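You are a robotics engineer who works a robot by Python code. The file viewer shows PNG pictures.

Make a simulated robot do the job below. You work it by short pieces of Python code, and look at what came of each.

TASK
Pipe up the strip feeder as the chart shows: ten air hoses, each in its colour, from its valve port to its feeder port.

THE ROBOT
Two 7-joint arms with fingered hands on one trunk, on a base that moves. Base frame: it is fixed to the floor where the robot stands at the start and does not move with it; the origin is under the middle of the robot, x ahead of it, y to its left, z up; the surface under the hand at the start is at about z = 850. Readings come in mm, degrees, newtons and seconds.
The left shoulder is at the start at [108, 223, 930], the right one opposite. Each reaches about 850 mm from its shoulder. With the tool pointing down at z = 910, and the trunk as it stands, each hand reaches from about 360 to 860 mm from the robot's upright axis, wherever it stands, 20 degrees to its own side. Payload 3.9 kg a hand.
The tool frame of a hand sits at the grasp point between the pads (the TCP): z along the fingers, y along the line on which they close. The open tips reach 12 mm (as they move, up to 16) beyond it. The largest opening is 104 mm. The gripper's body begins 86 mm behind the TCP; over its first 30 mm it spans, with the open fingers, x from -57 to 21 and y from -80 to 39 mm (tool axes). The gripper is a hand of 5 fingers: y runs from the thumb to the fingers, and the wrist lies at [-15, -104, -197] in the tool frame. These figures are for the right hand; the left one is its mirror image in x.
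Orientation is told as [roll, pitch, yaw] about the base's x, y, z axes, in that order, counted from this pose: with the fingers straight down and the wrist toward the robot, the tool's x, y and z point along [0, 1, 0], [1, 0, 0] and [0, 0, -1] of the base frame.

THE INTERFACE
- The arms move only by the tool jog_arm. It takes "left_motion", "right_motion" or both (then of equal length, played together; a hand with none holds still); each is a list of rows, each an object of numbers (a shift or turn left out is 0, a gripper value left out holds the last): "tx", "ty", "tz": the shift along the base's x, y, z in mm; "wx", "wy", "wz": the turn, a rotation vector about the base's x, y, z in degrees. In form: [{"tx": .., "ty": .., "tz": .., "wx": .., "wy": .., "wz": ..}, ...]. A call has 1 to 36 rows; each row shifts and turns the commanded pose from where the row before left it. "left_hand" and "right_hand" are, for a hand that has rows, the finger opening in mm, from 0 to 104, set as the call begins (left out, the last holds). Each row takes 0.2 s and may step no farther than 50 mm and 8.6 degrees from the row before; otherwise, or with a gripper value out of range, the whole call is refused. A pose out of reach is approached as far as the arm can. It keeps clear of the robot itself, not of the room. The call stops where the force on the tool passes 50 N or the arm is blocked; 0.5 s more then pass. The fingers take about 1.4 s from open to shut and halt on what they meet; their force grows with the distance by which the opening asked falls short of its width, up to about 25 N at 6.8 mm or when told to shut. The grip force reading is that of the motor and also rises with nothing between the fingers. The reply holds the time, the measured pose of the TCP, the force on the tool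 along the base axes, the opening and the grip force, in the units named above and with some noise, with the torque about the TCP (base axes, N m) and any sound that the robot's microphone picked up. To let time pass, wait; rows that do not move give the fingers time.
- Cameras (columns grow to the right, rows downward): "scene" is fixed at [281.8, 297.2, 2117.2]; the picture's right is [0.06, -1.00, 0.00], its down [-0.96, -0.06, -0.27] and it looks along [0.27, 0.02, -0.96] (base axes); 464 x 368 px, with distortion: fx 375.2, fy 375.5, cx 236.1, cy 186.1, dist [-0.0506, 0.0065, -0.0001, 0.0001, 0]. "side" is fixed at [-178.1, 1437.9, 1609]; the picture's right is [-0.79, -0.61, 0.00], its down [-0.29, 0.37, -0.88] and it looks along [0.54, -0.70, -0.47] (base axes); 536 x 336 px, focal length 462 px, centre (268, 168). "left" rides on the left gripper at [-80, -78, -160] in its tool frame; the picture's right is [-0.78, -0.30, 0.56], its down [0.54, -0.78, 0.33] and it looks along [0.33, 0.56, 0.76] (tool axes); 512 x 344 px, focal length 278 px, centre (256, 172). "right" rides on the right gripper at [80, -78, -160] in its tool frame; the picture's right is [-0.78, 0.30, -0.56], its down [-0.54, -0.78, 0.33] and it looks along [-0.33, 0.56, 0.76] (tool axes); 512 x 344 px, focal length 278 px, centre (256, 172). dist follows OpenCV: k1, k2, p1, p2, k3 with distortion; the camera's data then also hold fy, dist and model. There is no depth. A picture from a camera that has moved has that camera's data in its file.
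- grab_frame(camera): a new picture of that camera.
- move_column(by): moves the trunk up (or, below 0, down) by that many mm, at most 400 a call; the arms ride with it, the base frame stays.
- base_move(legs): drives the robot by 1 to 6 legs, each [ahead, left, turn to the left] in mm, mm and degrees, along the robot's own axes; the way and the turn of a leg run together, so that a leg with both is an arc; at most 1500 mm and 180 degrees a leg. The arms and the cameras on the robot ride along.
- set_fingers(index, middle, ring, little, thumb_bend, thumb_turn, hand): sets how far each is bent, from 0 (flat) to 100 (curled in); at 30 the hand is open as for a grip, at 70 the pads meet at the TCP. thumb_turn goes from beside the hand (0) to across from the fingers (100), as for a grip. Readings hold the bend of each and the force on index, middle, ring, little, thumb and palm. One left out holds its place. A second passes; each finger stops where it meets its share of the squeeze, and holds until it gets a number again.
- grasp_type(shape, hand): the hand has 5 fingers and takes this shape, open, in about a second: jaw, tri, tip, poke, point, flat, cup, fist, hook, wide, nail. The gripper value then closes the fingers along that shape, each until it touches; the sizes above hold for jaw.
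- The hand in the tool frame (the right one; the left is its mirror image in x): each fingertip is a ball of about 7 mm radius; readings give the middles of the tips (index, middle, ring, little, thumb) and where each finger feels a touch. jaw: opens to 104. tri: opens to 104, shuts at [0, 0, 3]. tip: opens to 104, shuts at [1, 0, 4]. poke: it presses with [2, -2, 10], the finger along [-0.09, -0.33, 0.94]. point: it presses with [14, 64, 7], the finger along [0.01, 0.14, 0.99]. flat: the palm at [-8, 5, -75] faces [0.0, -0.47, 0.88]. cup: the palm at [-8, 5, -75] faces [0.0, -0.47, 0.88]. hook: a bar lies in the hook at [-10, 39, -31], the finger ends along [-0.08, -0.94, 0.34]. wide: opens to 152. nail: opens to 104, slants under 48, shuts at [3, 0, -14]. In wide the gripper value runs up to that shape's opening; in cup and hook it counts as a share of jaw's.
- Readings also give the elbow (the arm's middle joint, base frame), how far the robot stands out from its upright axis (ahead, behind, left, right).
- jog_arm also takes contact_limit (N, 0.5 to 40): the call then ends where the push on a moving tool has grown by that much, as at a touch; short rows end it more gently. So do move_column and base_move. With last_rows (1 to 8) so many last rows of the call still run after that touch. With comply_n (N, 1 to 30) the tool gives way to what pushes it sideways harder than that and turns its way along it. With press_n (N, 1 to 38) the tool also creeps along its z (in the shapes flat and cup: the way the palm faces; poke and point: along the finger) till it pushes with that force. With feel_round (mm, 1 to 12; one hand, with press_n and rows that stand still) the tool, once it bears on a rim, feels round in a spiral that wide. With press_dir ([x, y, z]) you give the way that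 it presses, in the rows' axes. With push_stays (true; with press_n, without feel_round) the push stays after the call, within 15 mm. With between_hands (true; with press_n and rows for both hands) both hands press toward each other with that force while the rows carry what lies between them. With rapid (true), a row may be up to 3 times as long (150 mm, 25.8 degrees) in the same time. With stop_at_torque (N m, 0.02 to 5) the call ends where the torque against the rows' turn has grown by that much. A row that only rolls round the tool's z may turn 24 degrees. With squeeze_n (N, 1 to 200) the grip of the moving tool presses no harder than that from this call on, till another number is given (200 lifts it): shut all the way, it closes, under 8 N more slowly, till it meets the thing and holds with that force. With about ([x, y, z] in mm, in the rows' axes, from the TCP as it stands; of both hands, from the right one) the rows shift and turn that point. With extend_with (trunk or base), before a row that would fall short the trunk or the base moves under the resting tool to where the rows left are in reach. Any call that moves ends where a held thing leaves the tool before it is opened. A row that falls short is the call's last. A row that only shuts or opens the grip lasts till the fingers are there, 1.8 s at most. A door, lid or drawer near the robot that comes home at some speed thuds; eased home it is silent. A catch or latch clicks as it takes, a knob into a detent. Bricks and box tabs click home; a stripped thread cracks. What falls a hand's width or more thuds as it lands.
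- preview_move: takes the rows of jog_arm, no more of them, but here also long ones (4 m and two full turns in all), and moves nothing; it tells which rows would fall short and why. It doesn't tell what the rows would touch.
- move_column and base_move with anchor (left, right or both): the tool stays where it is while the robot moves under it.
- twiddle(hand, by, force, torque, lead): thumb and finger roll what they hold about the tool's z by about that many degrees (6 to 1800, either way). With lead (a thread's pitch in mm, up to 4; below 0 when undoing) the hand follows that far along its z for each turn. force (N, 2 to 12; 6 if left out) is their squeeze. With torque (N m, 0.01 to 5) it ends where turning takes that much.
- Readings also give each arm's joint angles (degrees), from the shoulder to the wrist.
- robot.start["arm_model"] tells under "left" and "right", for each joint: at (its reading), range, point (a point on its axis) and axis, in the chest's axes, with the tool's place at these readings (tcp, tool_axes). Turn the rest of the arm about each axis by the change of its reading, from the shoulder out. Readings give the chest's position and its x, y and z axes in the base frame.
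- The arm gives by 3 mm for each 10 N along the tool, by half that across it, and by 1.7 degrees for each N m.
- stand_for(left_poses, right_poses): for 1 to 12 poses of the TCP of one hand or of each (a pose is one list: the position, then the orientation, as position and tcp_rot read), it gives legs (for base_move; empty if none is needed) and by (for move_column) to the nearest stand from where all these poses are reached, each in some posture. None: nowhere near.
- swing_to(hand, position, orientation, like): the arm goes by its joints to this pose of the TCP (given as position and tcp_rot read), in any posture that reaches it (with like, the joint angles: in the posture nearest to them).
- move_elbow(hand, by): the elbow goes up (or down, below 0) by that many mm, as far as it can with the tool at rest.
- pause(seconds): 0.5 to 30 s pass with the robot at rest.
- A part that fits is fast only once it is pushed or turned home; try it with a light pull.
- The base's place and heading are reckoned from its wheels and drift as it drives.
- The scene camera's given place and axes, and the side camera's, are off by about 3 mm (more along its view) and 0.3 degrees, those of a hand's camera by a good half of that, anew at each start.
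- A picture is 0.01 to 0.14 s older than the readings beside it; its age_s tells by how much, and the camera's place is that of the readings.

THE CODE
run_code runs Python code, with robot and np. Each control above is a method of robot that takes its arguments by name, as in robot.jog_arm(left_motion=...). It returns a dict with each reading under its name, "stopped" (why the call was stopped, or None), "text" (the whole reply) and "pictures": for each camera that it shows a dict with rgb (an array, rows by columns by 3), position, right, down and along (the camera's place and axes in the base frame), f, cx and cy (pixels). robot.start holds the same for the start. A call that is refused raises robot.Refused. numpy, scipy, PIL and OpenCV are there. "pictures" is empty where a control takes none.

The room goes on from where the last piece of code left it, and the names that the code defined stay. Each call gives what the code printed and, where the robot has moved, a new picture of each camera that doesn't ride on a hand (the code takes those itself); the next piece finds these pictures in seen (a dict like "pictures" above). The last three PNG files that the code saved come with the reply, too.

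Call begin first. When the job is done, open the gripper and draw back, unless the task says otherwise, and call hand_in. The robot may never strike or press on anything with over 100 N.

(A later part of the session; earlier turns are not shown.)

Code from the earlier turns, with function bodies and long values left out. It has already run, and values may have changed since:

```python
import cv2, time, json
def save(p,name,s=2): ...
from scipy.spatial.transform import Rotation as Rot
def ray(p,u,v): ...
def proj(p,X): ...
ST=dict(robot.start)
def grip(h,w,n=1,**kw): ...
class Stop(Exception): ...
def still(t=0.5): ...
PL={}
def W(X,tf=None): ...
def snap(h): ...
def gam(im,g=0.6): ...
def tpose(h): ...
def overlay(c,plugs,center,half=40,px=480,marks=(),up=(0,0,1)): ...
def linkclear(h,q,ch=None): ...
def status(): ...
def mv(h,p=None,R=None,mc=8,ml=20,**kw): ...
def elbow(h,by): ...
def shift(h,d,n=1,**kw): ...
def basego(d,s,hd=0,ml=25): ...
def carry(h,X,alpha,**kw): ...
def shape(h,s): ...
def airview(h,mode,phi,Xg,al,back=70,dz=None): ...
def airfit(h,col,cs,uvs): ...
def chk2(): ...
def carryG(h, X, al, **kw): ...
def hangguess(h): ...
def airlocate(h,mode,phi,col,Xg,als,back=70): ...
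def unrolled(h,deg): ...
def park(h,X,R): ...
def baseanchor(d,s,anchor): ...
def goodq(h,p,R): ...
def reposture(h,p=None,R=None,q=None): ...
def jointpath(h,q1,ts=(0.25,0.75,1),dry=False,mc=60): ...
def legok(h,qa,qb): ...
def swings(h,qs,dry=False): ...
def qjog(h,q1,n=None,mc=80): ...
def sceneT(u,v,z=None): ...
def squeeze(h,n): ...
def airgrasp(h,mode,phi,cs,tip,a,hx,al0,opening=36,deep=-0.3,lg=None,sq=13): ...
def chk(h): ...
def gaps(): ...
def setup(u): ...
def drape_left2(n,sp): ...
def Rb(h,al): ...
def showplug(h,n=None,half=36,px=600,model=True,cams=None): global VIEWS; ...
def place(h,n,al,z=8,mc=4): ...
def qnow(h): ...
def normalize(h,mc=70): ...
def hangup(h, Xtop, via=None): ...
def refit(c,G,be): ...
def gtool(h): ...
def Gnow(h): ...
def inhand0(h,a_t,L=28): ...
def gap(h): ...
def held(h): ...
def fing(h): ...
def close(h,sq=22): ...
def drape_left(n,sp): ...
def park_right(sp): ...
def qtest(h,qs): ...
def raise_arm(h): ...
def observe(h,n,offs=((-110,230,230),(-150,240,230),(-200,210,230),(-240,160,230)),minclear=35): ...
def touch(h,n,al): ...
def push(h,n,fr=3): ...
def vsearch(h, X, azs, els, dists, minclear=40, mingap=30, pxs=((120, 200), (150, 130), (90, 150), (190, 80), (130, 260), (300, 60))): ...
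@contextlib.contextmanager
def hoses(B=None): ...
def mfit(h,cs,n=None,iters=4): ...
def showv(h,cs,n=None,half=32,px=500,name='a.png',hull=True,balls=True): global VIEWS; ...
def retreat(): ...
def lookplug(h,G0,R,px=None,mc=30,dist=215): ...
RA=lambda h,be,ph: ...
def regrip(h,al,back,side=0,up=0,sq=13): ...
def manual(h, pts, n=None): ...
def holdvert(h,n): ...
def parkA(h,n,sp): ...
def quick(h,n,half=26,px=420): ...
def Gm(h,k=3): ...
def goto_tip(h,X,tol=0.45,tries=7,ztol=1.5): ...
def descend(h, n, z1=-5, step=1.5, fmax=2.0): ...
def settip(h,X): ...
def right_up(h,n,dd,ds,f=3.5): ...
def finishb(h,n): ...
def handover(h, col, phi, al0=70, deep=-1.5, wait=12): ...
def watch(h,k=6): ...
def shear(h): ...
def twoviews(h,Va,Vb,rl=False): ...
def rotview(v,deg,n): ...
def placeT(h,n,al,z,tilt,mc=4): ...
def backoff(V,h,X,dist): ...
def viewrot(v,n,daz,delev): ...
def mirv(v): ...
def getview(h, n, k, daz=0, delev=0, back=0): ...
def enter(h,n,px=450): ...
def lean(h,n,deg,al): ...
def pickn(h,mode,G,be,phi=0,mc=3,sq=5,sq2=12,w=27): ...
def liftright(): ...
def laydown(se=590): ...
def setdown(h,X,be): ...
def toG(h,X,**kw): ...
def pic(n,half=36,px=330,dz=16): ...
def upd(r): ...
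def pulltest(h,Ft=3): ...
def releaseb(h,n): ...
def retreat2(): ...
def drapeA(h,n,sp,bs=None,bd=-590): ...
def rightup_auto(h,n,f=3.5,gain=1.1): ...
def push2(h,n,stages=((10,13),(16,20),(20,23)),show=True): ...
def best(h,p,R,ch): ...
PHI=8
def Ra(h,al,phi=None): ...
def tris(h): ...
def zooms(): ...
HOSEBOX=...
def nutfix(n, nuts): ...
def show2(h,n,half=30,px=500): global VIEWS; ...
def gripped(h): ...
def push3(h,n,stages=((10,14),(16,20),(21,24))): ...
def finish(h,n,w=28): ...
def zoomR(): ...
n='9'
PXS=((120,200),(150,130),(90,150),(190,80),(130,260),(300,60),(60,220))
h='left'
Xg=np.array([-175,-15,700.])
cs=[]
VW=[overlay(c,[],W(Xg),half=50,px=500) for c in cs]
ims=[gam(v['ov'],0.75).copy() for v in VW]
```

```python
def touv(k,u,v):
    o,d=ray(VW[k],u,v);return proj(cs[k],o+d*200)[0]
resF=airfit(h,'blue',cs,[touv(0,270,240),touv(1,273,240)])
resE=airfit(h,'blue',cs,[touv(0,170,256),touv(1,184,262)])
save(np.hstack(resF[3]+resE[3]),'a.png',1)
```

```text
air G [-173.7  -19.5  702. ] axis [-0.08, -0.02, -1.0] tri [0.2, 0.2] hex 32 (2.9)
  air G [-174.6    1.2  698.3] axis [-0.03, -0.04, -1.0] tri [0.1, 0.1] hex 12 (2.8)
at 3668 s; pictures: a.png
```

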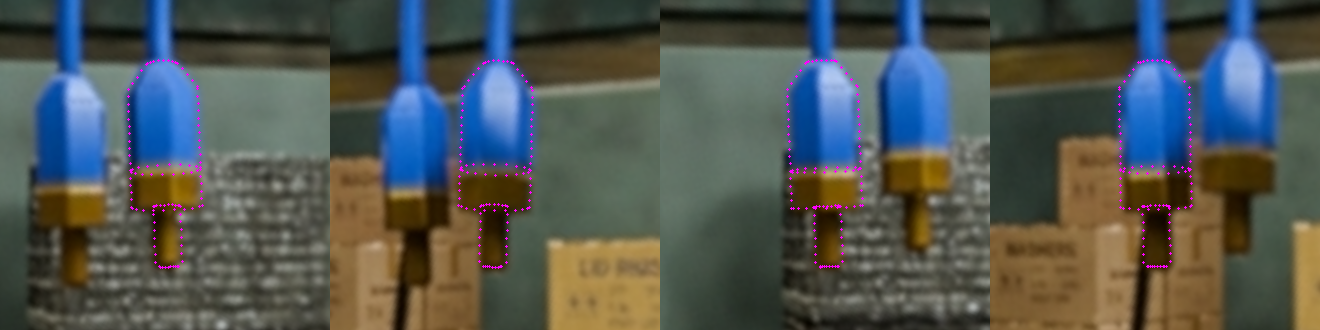

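```python
tip,a,hx,_=resF
try:
    ok,ims=airgrasp('left','a',PHI,cs,tip,a,hx-4,50,opening=30,deep=1.8,lg=30.5,sq=12)
    save(np.hstack(ims),'a.png',1);print(ok,Gnow(h))
except Stop as e: print('stop',e)
status()
```

```text
left hand would fall short: row 1, 2 (row 1: the arm would meet the robot's body; short by 14.0 mm and 4.0 degrees; the last pose is in reach with the trunk moved by -50.0 mm; with extend_with the robot looks for a place from which the rows are in reach)
left fingertips at the last pose, as now bent (base frame): [[382.0, 44.0, 692.0], [385.0, 46.0, 709.0], [335.0, 9.0, 738.0], [333.0, 5.0, 750.0], [339.0, 64.0, 703.0]]
stop unreachable
left [-226.   -73.   731.1] elbow [-525.3  129.   863.5] hand (69.4, 'apron', 0) links (252, 'table', 7) q [ 38 -12 -84  57 -52 -83  18]
right [-270.7 -145.6 1100.4] elbow [-443.4 -366.4  969.2] hand (243.7, 'sol', 0) links (138, 'guard', 0) q [  59   27  -26  140   35 -103  -32]
at 3668 s; pictures: scene, side
```

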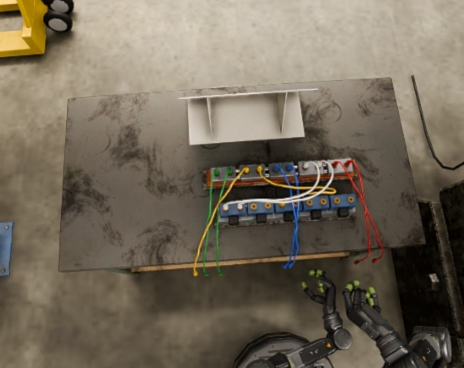

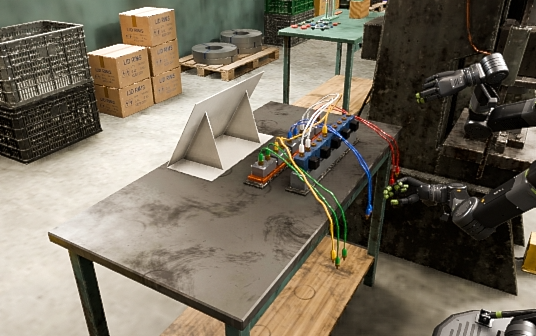

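```python
basego(-730,-65);status()
Xg=np.array([-174,-19.5,702.]);cs=[]
for al in (12,52):
    airview(h,'a',PHI,Xg,al,back=70);still(2);cs.append(snap(h))
tip,a,hx,ims=airfit(h,'blue',cs,[proj(c,W(Xg))[0] for c in cs])
save(np.hstack(ims),'a.png',1);status()
```

```text
base [-732.9  -68.2    0.4] up 170.0
left [-226.  -138.1  730.3] elbow [-523.6   65.1  863.9] hand (69.4, 'apron', 0) links (250, 'table', 7) q [ 38 -12 -84  57 -52 -84  18]
right [-269.3 -210.7 1098.7] elbow [-442.6 -429.8  972.7] hand (241.7, 'sol', 0) links (73, 'guard', 0) q [  59   27  -26  140   35 -103  -33]
left t 3671.2 p [313.5, 80.3, 730.1] rpy [81.7, 0.1, -70.7] F [0.3, -0.2, -0.1] w 35.5 gf 0.1 q [42.6, 29.6, -95.1, 97.9, -58.2, -54.7, 25.0] stop None
   err 4.2 mm 0.3 deg
  air G [-171.7  -19.4  701. ] axis [-0.09, -0.02, -1.0] tri [0.0, 0.0] hex 38 (2.7)
left [-218.7  -79.5  734.9] elbow [-512.5  111.8  862.4] hand (61.4, 'apron', 0) links (237, 'table', 7) q [ 39  -4 -84  66 -50 -87  17]
right [-268.3 -210.7 1099.2] elbow [-441.9 -431.9  969.2] hand (241.1, 'sol', 0) links (74, 'guard', 0) q [  59   27  -26  140   35 -103  -33]
at 3677 s; pictures: scene, side, a.png
```

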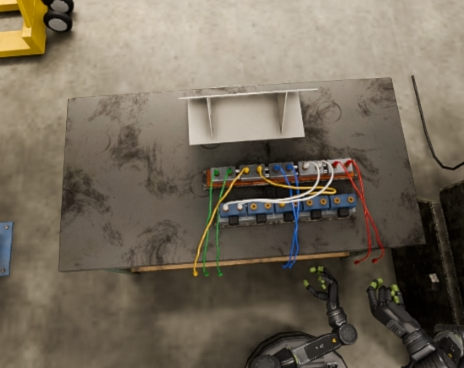

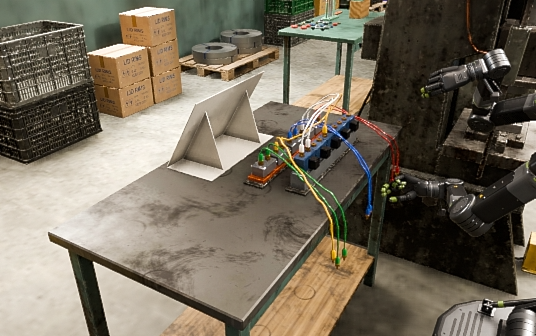

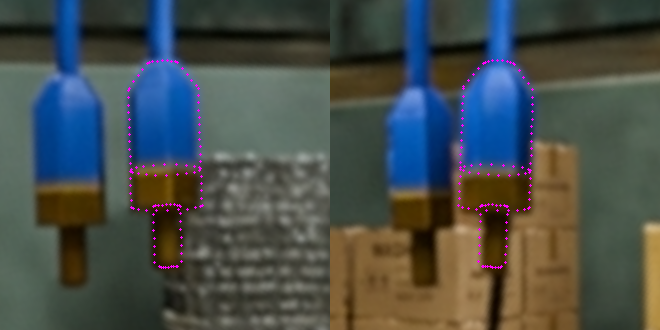

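```python
try:
    ok,ims=airgrasp('left','a',PHI,cs,tip,a,30,50,opening=30,deep=1.8,lg=30.5,sq=12)
    save(np.hstack(ims),'a.png',1);print(ok,Gnow(h))
    save(gam(snap(h)['rgb'],0.7),'b.png',1.6)
except Stop as e: print('stop',e)
status()
```

```text
al 60 correction [-0.4  0.4  0.1]
  gap 23.8 gf 12.5 ff [6.6, 4.5, 0.0, 0.0, 10.9, 0.0] tips [-8.2, 7.5, 4.4] [8.7, 9.6, 3.4] [0.0, -15.2, 3.1] G [-173.8  -16.3  701.1] F [1.1, 0.2, -0.2]
True [-173.8  -16.3  701.1]
left [-172.6  -21.   701.5] elbow [-486.6  114.8  878.1] hand (19.0, 'apron', 12) links (177, 'table', 7) q [ 45  -4 -85  56 -37 -85  23]
right [-268.2 -210.7 1099.2] elbow [-444.2 -430.9  970.7] hand (241.0, 'sol', 0) links (74, 'guard', 0) q [  59   27  -26  140   35 -103  -33]
at 3687 s; pictures: scene, side, a.png, b.png
```

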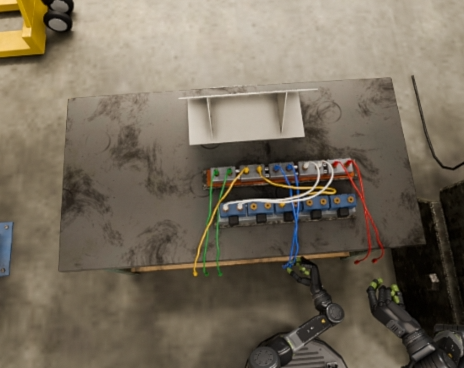

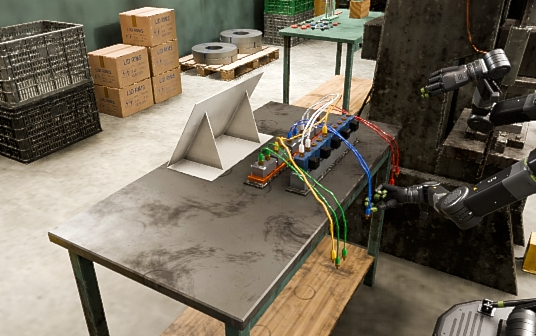

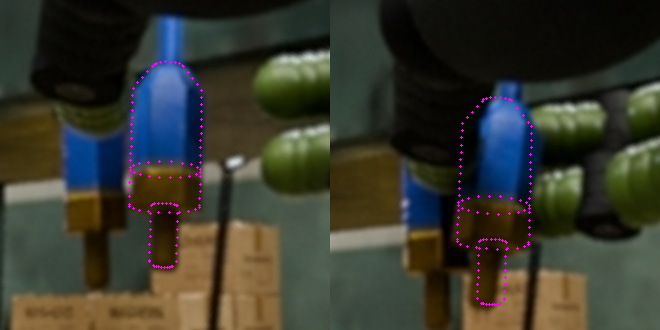

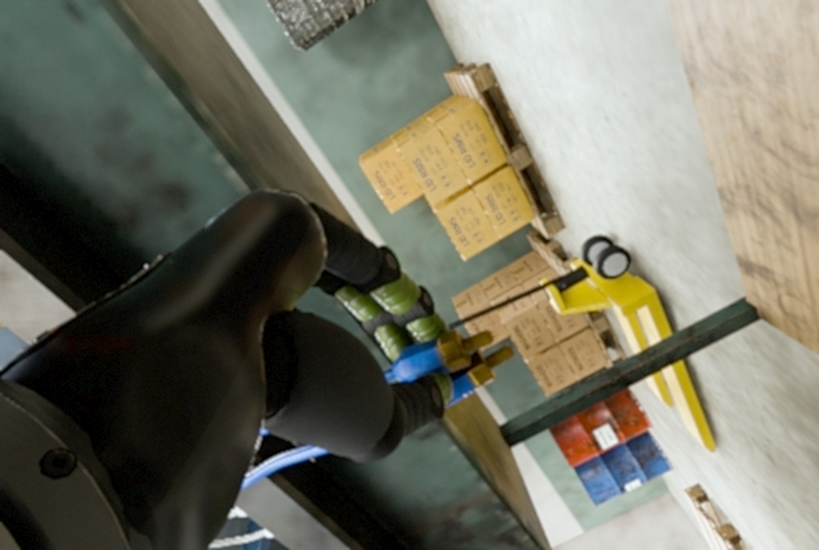

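```python
for X,al in [((-205,-32,745),45),((-228,-45,880),22),((-215,-70,965),5)]:
    carryG(h,X,al,step=20);chk(h);print(X,ST[h+'_force'],linkclear(h,ST[h+'_joint angles']))
zoomR();status()
```

```text
(-205, -32, 745) [0.0, -0.6, -0.3] (231, 'table', 7)
(-228, -45, 880) [-0.3, 0.1, -0.2] (257, 'table', 0)
(-215, -70, 965) [-0.2, -0.2, -0.6] (263, 'table', 0)
left [-217.5  -75.2  964.6] elbow [-436.1  317.6 1006.5] hand (123.6, 'table', 0) links (263, 'table', 0) q [ 69  32 -88 124 -15 -58  -2]
right [-269.3 -208.6 1098.6] elbow [-446.9 -428.6  965.7] hand (241.6, 'sol', 0) links (73, 'guard', 0) q [  59   27  -26  140   35 -103  -33]
at 3691 s; pictures: scene, side, z.png
```

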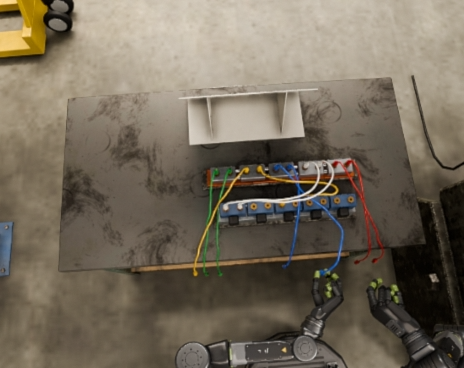

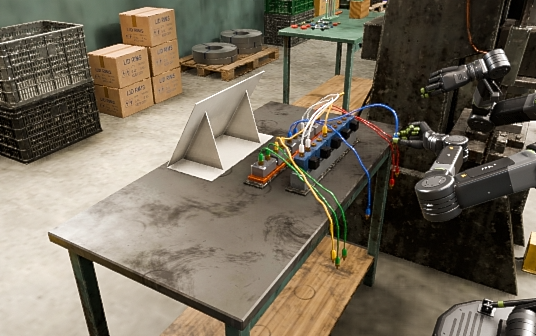

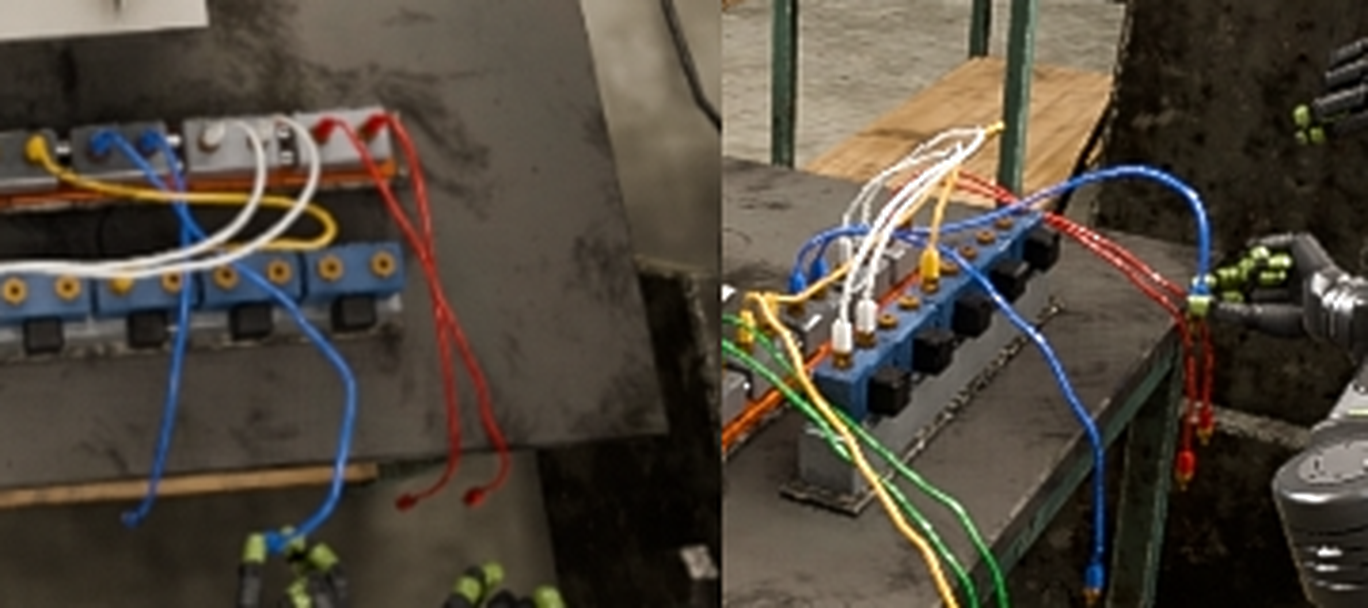

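```python
n='1'
basego(-715,-45);chk(h)
mv('right',[-220,-290,1260],step=30);status()
for X,al in [((-150,-180,1040),-5),((-50,-270,1060),-15),((40,-265,1065),-15)]:
    carryG(h,X,al,step=20);chk(h);print(X,ST[h+'_force'],linkclear(h,ST[h+'_joint angles']))
zoomR();status()
```

```text
base [-711.7  -43.4    0.5] up 170.0
links close right (22, 'guard', 0)
left [-198.9  -52.4  964.9] elbow [-419.3  338.5 1005.3] hand (115.3, 'table', 0) links (245, 'table', 0) q [ 70  32 -88 124 -15 -58  -2]
right [-222.2 -288.5 1260.9] elbow [-432.5 -482.4 1114. ] hand (185.3, 'wheel', 22) links (22, 'guard', 0) q [ 87  43 -22 116  65 -99 -40]
(-150, -180, 1040) [-0.3, -0.3, 0.4] (236, 'table', 0)
(-50, -270, 1060) [0.1, -0.5, -0.3] (182, 'sol', 7)
(40, -265, 1065) [-0.4, 0.4, -0.4] (131, 'sol', 7)
left [  37.  -267.2 1065.9] elbow [-376.5   54.4 1135. ] hand (49.6, 'sol', 23) links (131, 'sol', 7) q [  97  -20 -116   20   27   15    2]
right [-222.  -288.8 1260.8] elbow [-428.7 -482.4 1114.7] hand (184.6, 'wheel', 22) links (21, 'guard', 0) q [ 87  43 -22 117  65 -99 -39]
at 3702 s; pictures: scene, side, z.png
```

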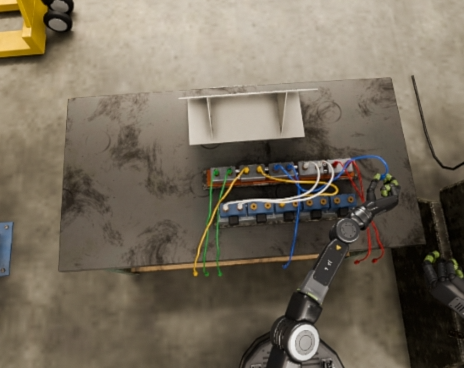

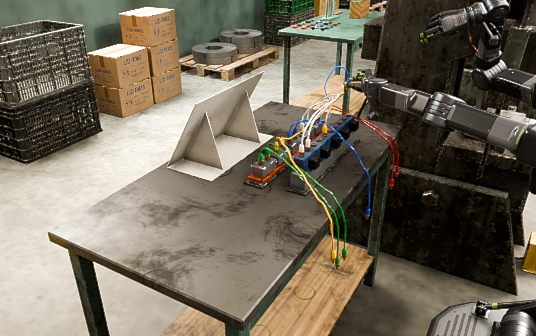

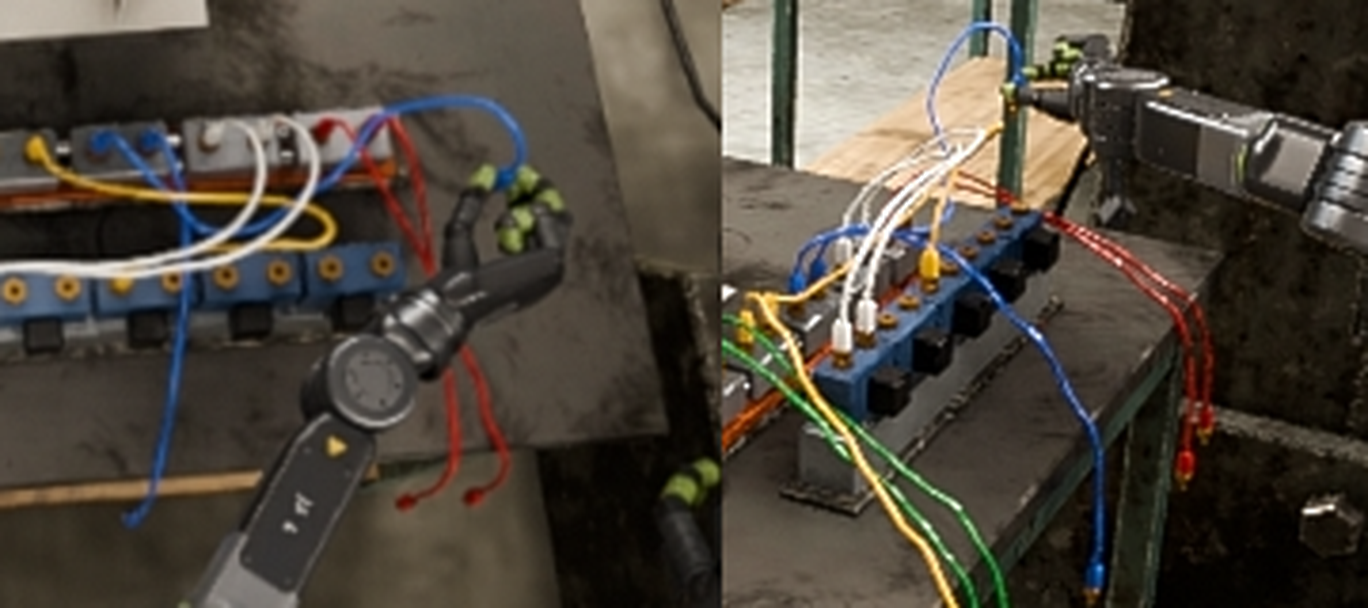

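```python
elbow('right',-50);status()
carryG(h,(0,-215,1055),0,step=15);chk(h)
carry(h,PL[n]+[0,0,15],0,step=12);chk(h)
status();zoomR()
```

```text
elbow right [-392.8 -424.7 1092.7] None
left [  36.8 -267.6 1065.8] elbow [-376.5   54.4 1135. ] hand (49.7, 'sol', 23) links (131, 'sol', 7) q [  97  -20 -116   20   27   15    2]
right [-222.2 -288.9 1260.9] elbow [-392.8 -424.7 1092.7] hand (184.6, 'wheel', 22) links (82, 'guard', 0) q [  83   30  -10  117   56 -111  -46]
left [  -2.7 -201.3 1016.1] elbow [-356.   160.4 1075. ] hand (36.5, 'valve', 0) links (141, 'sol', 7) q [ 85   1 -87  63   1 -25  -4]
right [-222.  -288.6 1261. ] elbow [-394.7 -426.5 1089.6] hand (184.8, 'wheel', 22) links (81, 'guard', 0) q [  83   30  -10  117   56 -111  -47]
at 3707 s; pictures: scene, side, z.png
```

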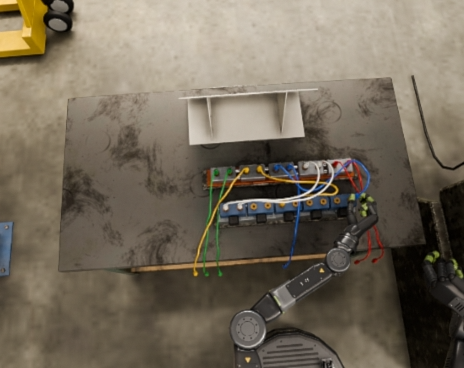

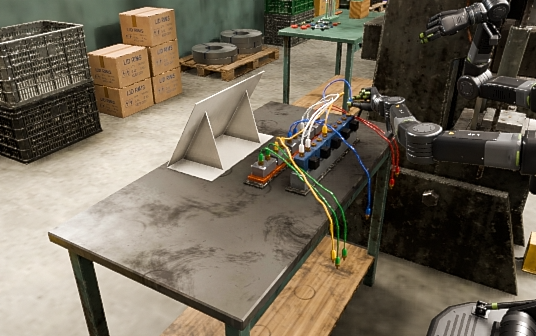

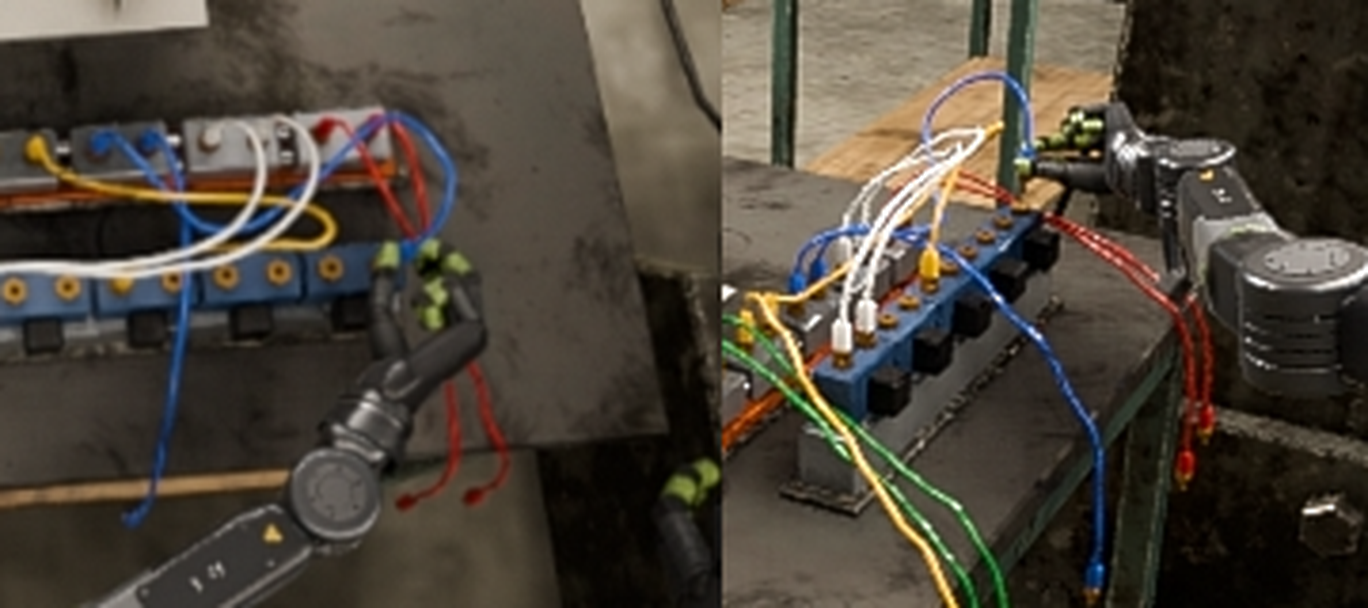

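```python
HOSEBOX['h1']=([-60,-330,851],[150,330,985]);HOSEBOX['h2']=([-130,-380,650],[-60,380,940]);HOSEBOX['h3']=([-200,-380,650],[-130,380,890])
HOSEBOX['loop']=([-15,-255,951],[160,205,1220])
shape('right','tip');grip('right',60)
def mvseg(h,p,R,k=4,**kw):
    p0,R0=tpose(h);w=Rot.from_matrix(R@R0.T).as_rotvec()
    for t in np.linspace(0,1,k+1)[1:]:
        mv(h,p0+(np.array(p,float)-p0)*t,Rot.from_rotvec(w*t).as_matrix()@R0,**kw);lk=linkclear(h,ST[h+'_joint angles'])
        if lk[0]<70 and lk[1]=='guard': elbow(h,-35);lk=linkclear(h,ST[h+'_joint angles'])
        print('  seg',lk,np.round(ST[h+'_joint angles']).astype(int))
with hoses(): Vv=vsearch('right',PL[n]+[0,0,10],(46,40,54),(7,10,4),(250,280,310),minclear=28,pxs=PXS)
```

```text
view right 250 46 7 (90, 150) -60 tcp [   9.7 -316.5 1048.3] (37.6, 'loop', 1) 66 (80, 'guard', 0) [ 57.  15.  17.  59.  86. -67. -97.]
at 3709 s; pictures: scene, side
```

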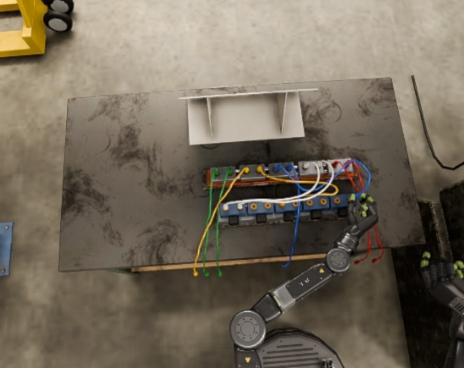

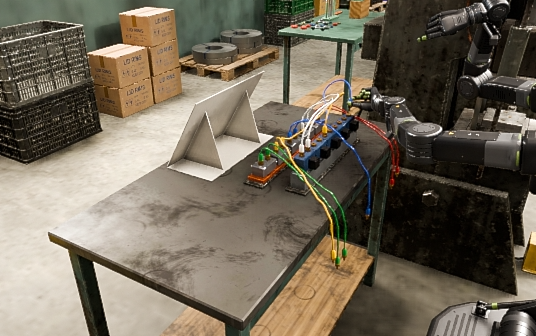

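```python
with hoses(): mvseg('right',*Vv,k=5,step=25)
show2(h,n)
```

```text
elbow right [-404.2 -414.5 1022.6] None
  seg (93, 'guard', 0) [  70   27   -1  114   54 -100  -52]
  seg (106, 'guard', 0) [ 60  24   6 107  57 -87 -59]
  seg (118, 'wheel', 7) [ 54  19  11  97  63 -78 -68]
  seg (134, 'h3', 4) [ 54  16  16  81  72 -71 -81]
  seg (84, 'h2', 6) [ 57  13  21  60  83 -69 -97]
  tip [ 0.6  0.3 14.4] G [ 0.9 -0.2 44.1] F [0.0, -0.1, -0.7] ([[-8.9, 8.8, 3.5], [9.4, 9.1, 4.7], [-0.6, -14.7, 3.5]], [7.6, 3.5, 10.2])
at 3716 s; pictures: scene, side, a.png
```

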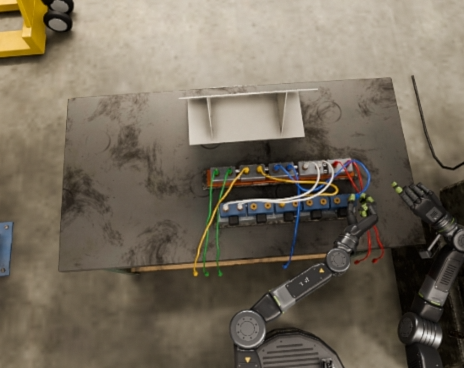

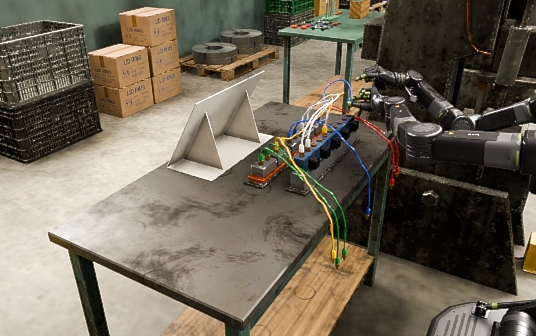

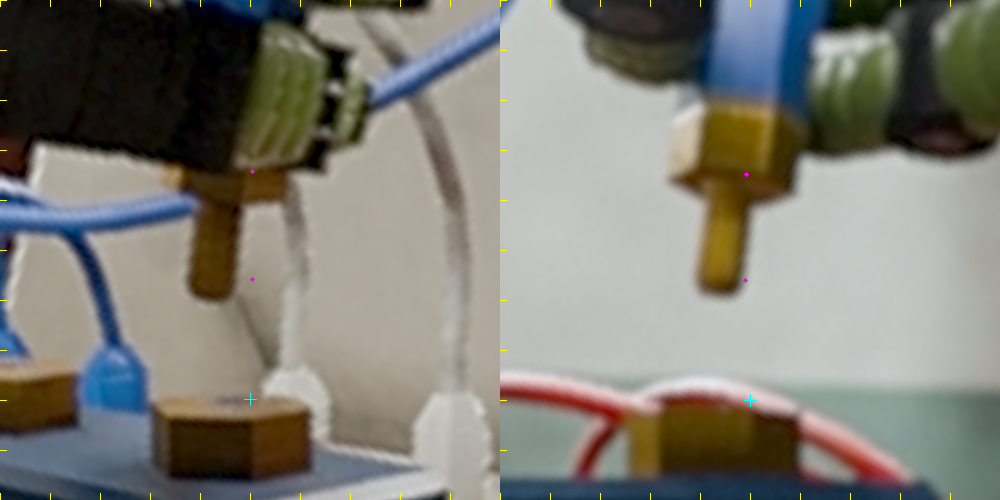

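```python
nutfix(n,[(232,405),(714,410)]);manual(h,[(0,211,298),(13,222,197),(0,718,293),(13,731,187),(None,741,130)],n)
place(h,n,0,z=5,mc=1);show2(h,n)
```

```text
tip [-2.9  0.7 13.3] tilt d -1.3 s 8.6 | phi 6.6 L 30.7 off [-0.9  3.7 -3. ] res [-0.2, -0.4, 0.2, -1.2, 0.1, 0.7, 0.2, 0.5, -0.3]
  centred [ 0.6 -0.1  3.7] 2
  tip [ 0.6 -0.1  3.6] G [ 3.6  3.6 34.3] F [-0.1, -0.4, 0.2] ([[-8.9, 8.8, 3.5], [9.4, 9.1, 4.7], [-0.6, -14.7, 3.5]], [7.6, 3.4, 10.1])
at 3719 s; pictures: scene, side, a.png
```

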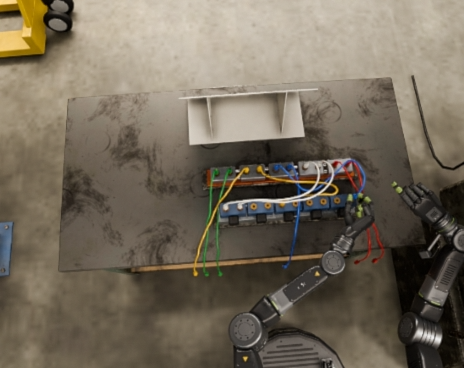

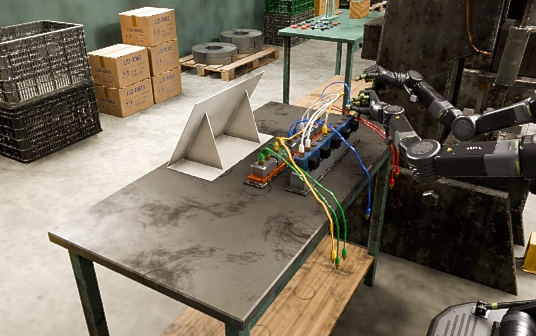

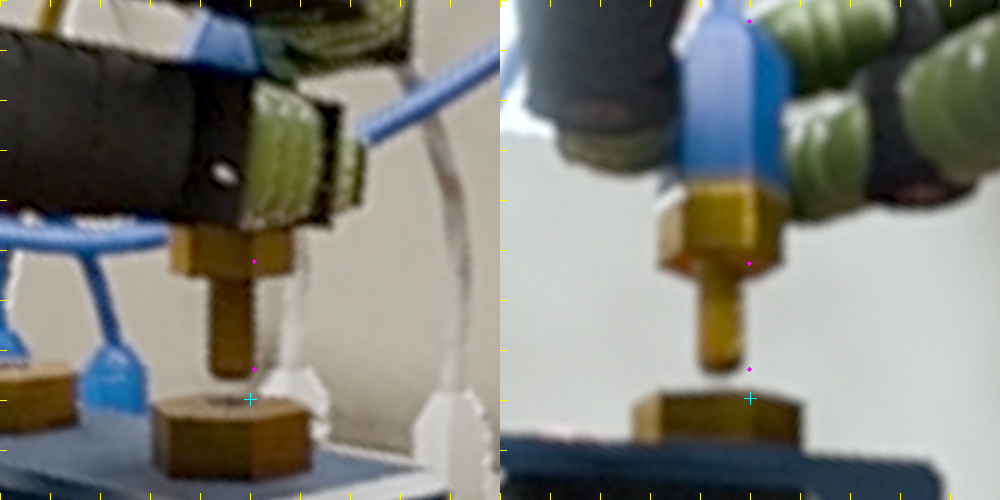

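```python
settip(h,PL[n]+[0,0,3.0])
r=shift(h,[0,0,-10],10,contact_limit=2.5);print(r['stopped']);show2(h,n)
```

```text
stopped in row 9 (left hand): the force on the tool changed by as much as was asked; the commanded pose now lies on the row's line, as far along as the tool got
  tip [-1.2  0.1 -2. ] G [ 2.1  4.3 29.3] F [0.5, -0.4, -0.5] ([[-8.8, 7.5, 3.3], [9.4, 9.1, 4.7], [-0.5, -15.2, 3.1]], [6.3, 3.1, 9.2])
at 3722 s; pictures: scene, side, a.png
```

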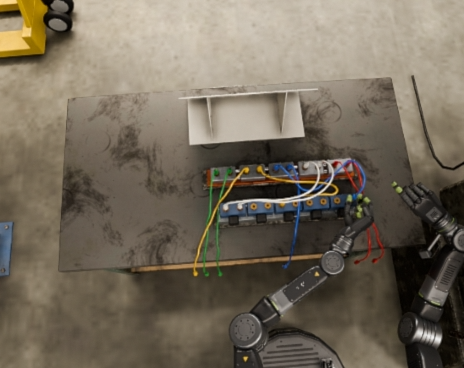

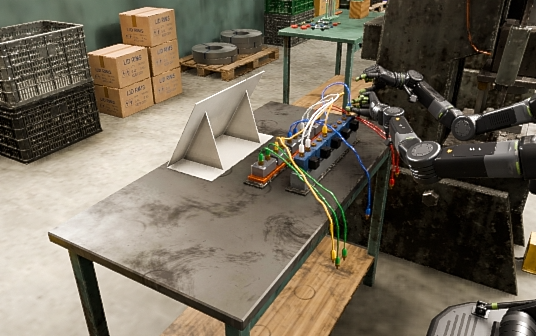

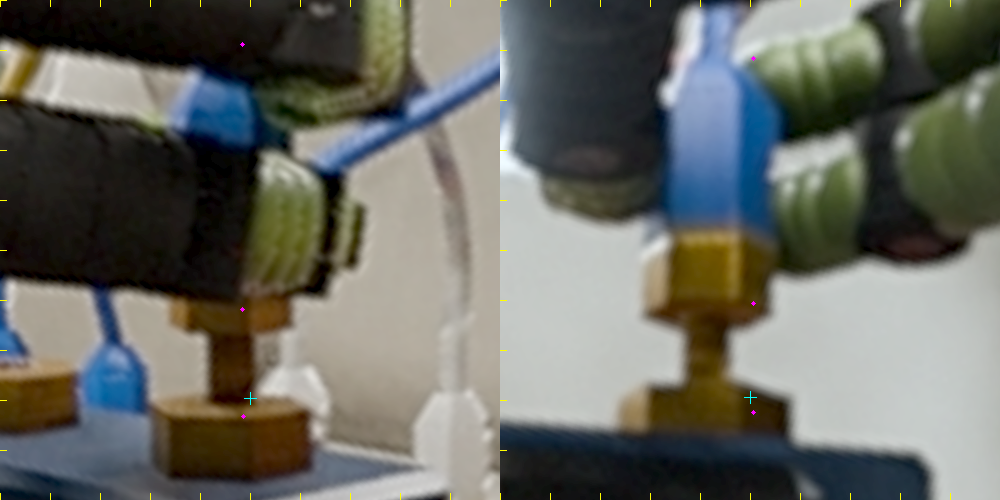

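```python
settip(h,PL[n]+[0,0,-4.2]);ok=push3(h,n,stages=((10,14),));print(ok)
```

```text
press 10 [ 0.1 -0.1 -9.7] [1.0, -1.2, 8.0] ([[-8.0, 6.7, 3.9], [9.9, 9.5, 4.4], [1.1, -15.5, 3.2]], [7.8, 6.2, 11.8])
   []
  tip [ 0.1 -0.1 -9.8] G [ 2.3  4.7 24.8] F [1.3, -1.4, 8.5] ([[-8.0, 6.7, 3.9], [9.9, 9.5, 4.4], [1.1, -15.5, 3.2]], [7.8, 6.3, 11.9])
False
at 3725 s; pictures: scene, side, a.png
```

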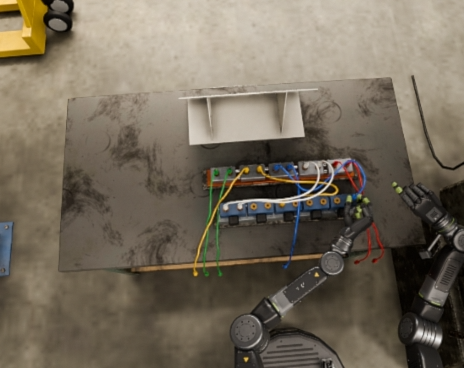

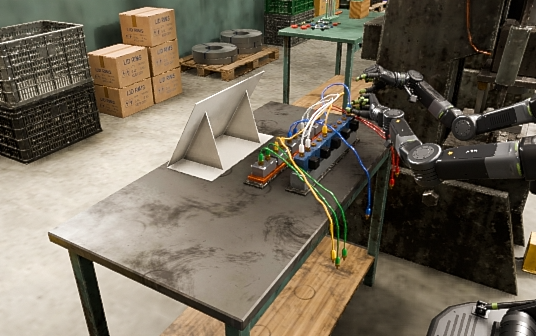

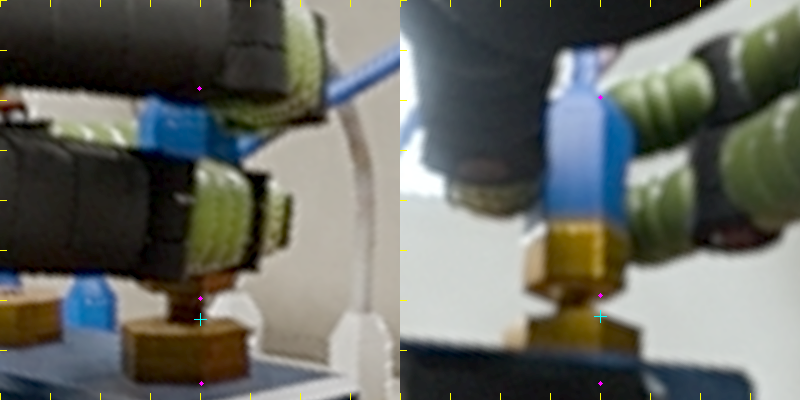

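```python
ok=push3(h,n,stages=((16,20),(21,24)));print(ok)
if ok: print(finish(h,n,w=28))
```

```text
press 16 [ -0.    0.6 -12.6] [2.1, -0.1, 15.2] ([[-8.0, 6.7, 3.9], [9.9, 9.5, 4.4], [1.9, -13.4, 2.8]], [10.6, 9.1, 17.1])
  press 21 [  0.   -0.4 -21.4] [0.9, -0.2, 17.0] ([[-7.4, 7.0, 3.5], [8.3, 8.8, 4.0], [6.1, -13.7, 1.6]], [11.0, 11.2, 22.3])
   ['heard: snap']
  tip [  0.4  -0.2 -23.3] G [ 2.5  4.8 15.8] F [1.2, -1.0, 13.1] ([[-2.8, 6.5, 4.2], [8.3, 8.8, 4.0], [8.3, -14.0, 2.4]], [16.6, 13.9, 24.0])
True
  pull F -6.1 dz 4.6
  open F [0.1, 0.6, -0.1] [0.0, 0.0, 0.1]
   None [0.1, 0.7, 0.7]
   None [-0.1, -0.8, 0.5]
True
at 3746 s; pictures: scene, side, a.png, z.png
```

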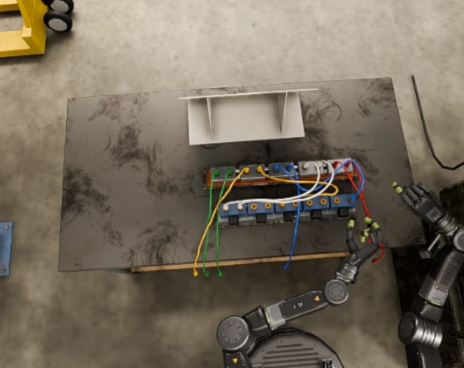

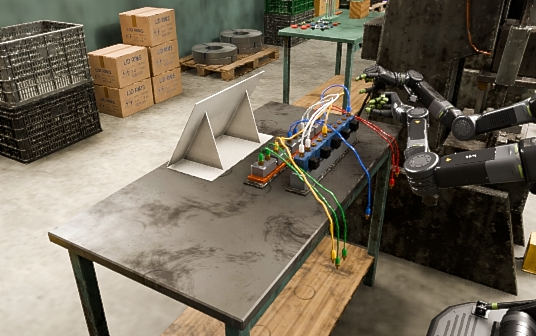

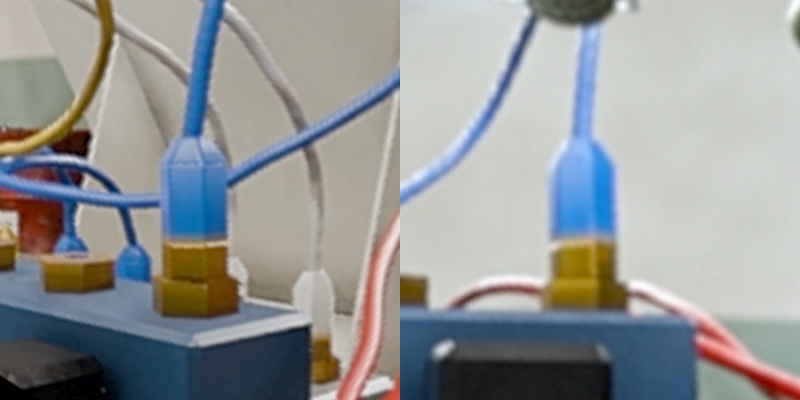

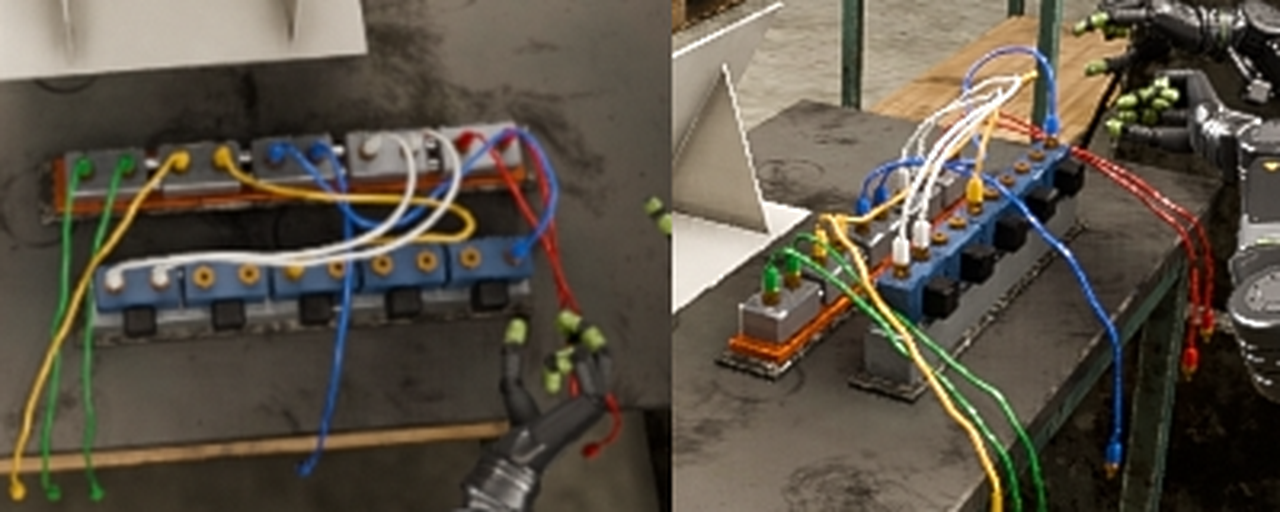

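```python
mv('left',[-180,-130,1050],step=30);mv('left',[-265,-20,1020],Ra('left',5,30),step=30);mv('left',[-280,0,850],Ra('left',5,20),step=30)
cs,tip,a,hx,ims=airlocate('left','a',PHI,'blue',np.array([-174,1,698.]),(0,42))
ok,ims2=airgrasp('left','a',PHI,cs,tip,a,hx,8,opening=34,deep=1.8,lg=29.3,sq=12)
save(np.hstack(ims+ims2),'a.png',1);print(ok,Gnow(h));status()
```

```text
left t 3749.5 p [293.9, 85.6, 1020.5] rpy [60.2, 0.2, -77.7] F [0.1, 0.5, 0.2] w 27.5 gf 0.0 q [78.1, 36.4, -72.1, 137.9, 28.0, -72.4, -7.0] stop None
   err 4.5 mm 0.3 deg
  air G [-173.6    0.7  698. ] axis [-0.02, -0.04, -1.0] tri [0.3, 0.3] hex 12 (2.7)
  al -18 correction [-0.5 -1.  -0.9]
  gap 23.5 gf 12.4 ff [7.0, 5.2, 0.0, 0.0, 12.3, 0.0] tips [-8.2, 9.2, 4.8] [9.5, 11.5, 4.4] [0.9, -13.1, 2.7] G [-172.7   -0.1  697.4] F [-0.8, 0.2, -0.5]
True [-172.7   -0.1  697.4]
left [-176.7   -0.3  697.2] elbow [-469.6  344.3  934. ] hand (43.8, 'apron', 5) links (154, 'table', 7) q [  53   33 -102   75 -119  -34   95]
right [   8.6 -314.3 1047.8] elbow [-415.2 -343.6  949.8] hand (102.2, 'valve', 5) links (138, 'table', 6) q [ 57  13  21  60  83 -69 -97]
at 3772 s; pictures: scene, side, a.png
```

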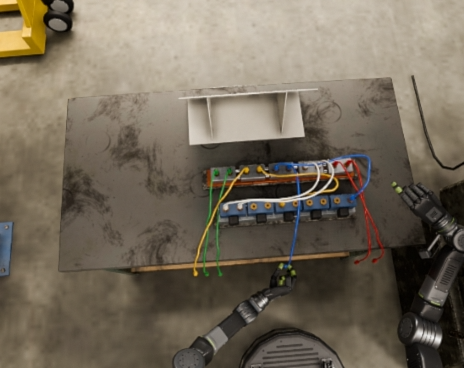

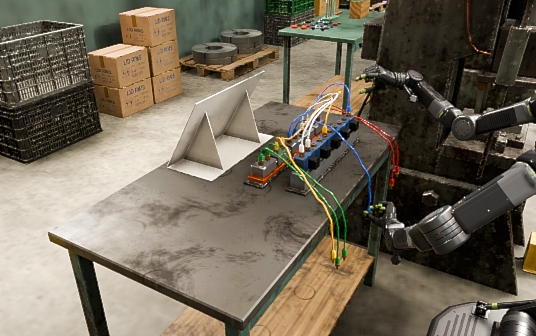

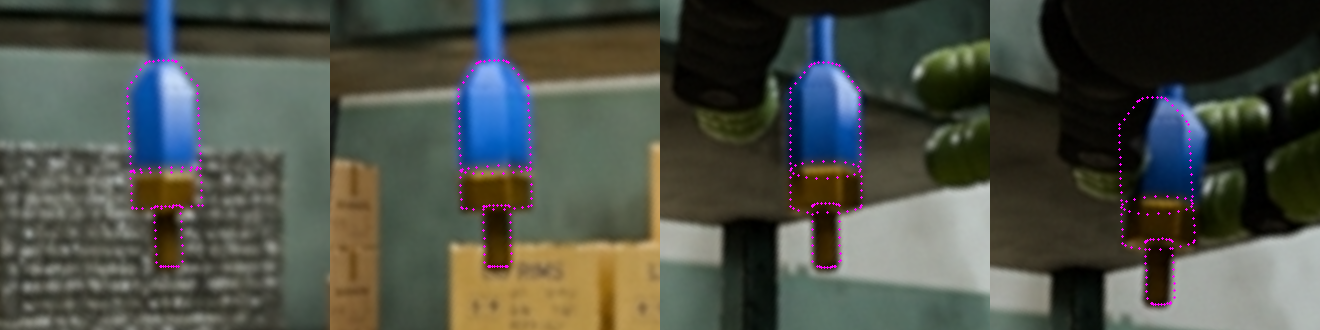

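```python
n='2'
for X,al in [((-200,-5,720),15),((-215,-15,790),15),((-228,-35,890),12),((-200,-70,990),5),((-120,-150,1050),0),((-45,-200,1060),0)]:
    carryG(h,X,al,step=20);chk(h);print(X,ST[h+'_force'],qnow(h).round())
zoomR()
```

```text
(-200, -5, 720) [-0.7, -0.3, -0.2] [ 26.  25. -71.  92. -66. -40.  17.]
(-215, -15, 790) [-0.3, -0.8, -0.1] [ 28.  27. -70. 106. -51. -46.   0.]
(-228, -35, 890) [-0.1, 1.0, -0.3] [ 37.  28. -71. 122. -32. -57. -15.]
(-200, -70, 990) [-0.3, -0.8, -1.0] [ 54.  24. -68. 124.  -9. -60. -25.]
(-120, -150, 1050) [0.2, -0.2, -0.8] [ 68.  12. -66. 102.   6. -50. -30.]
(-45, -200, 1060) [0.0, 0.2, -0.6] [ 75.   1. -66.  78.   9. -38. -33.]
at 3782 s; pictures: scene, side, z.png
```

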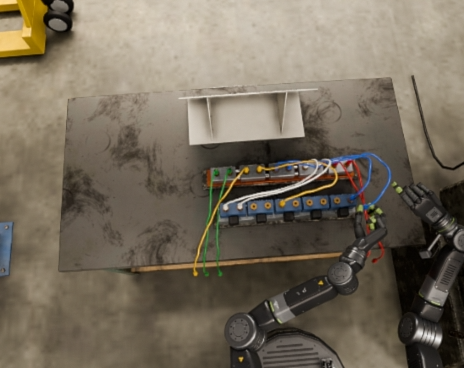

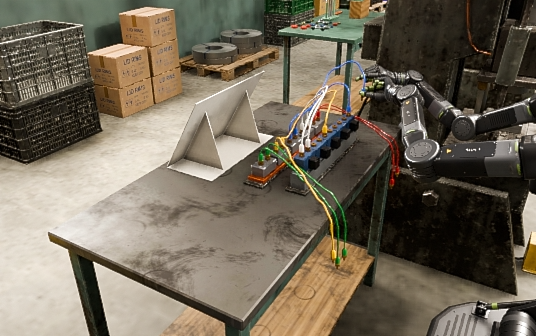

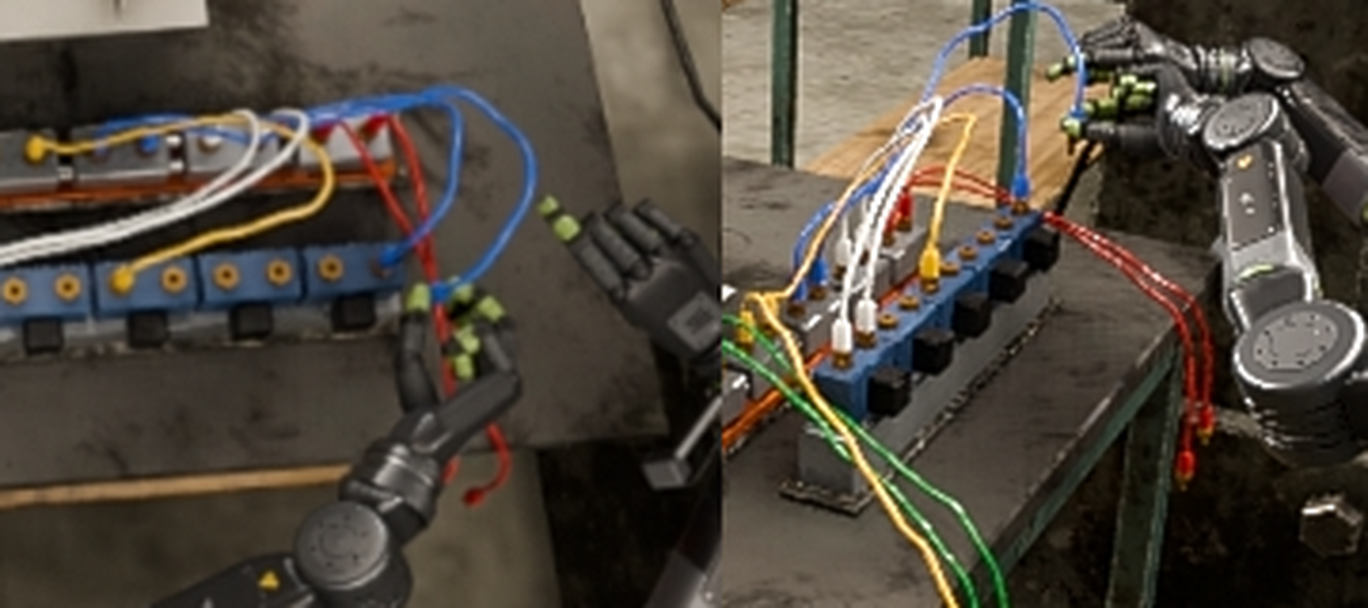

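```python
carryG(h,(-30,-160,1045),0,step=15);chk(h)
carry(h,PL[n]+[0,0,13],0,step=12,mc=2);chk(h)
show2(h,n);zoomR()
```

```text
tip [ 0.1  1.6 13.5] G [-0.9  1.5 42.6] F [0.1, -0.4, 0.0] ([[-9.3, 8.5, 4.0], [8.5, 11.8, 3.9], [0.0, -12.6, 2.0]], [4.7, 3.9, 8.8])
at 3785 s; pictures: scene, side, a.png, z.png
```

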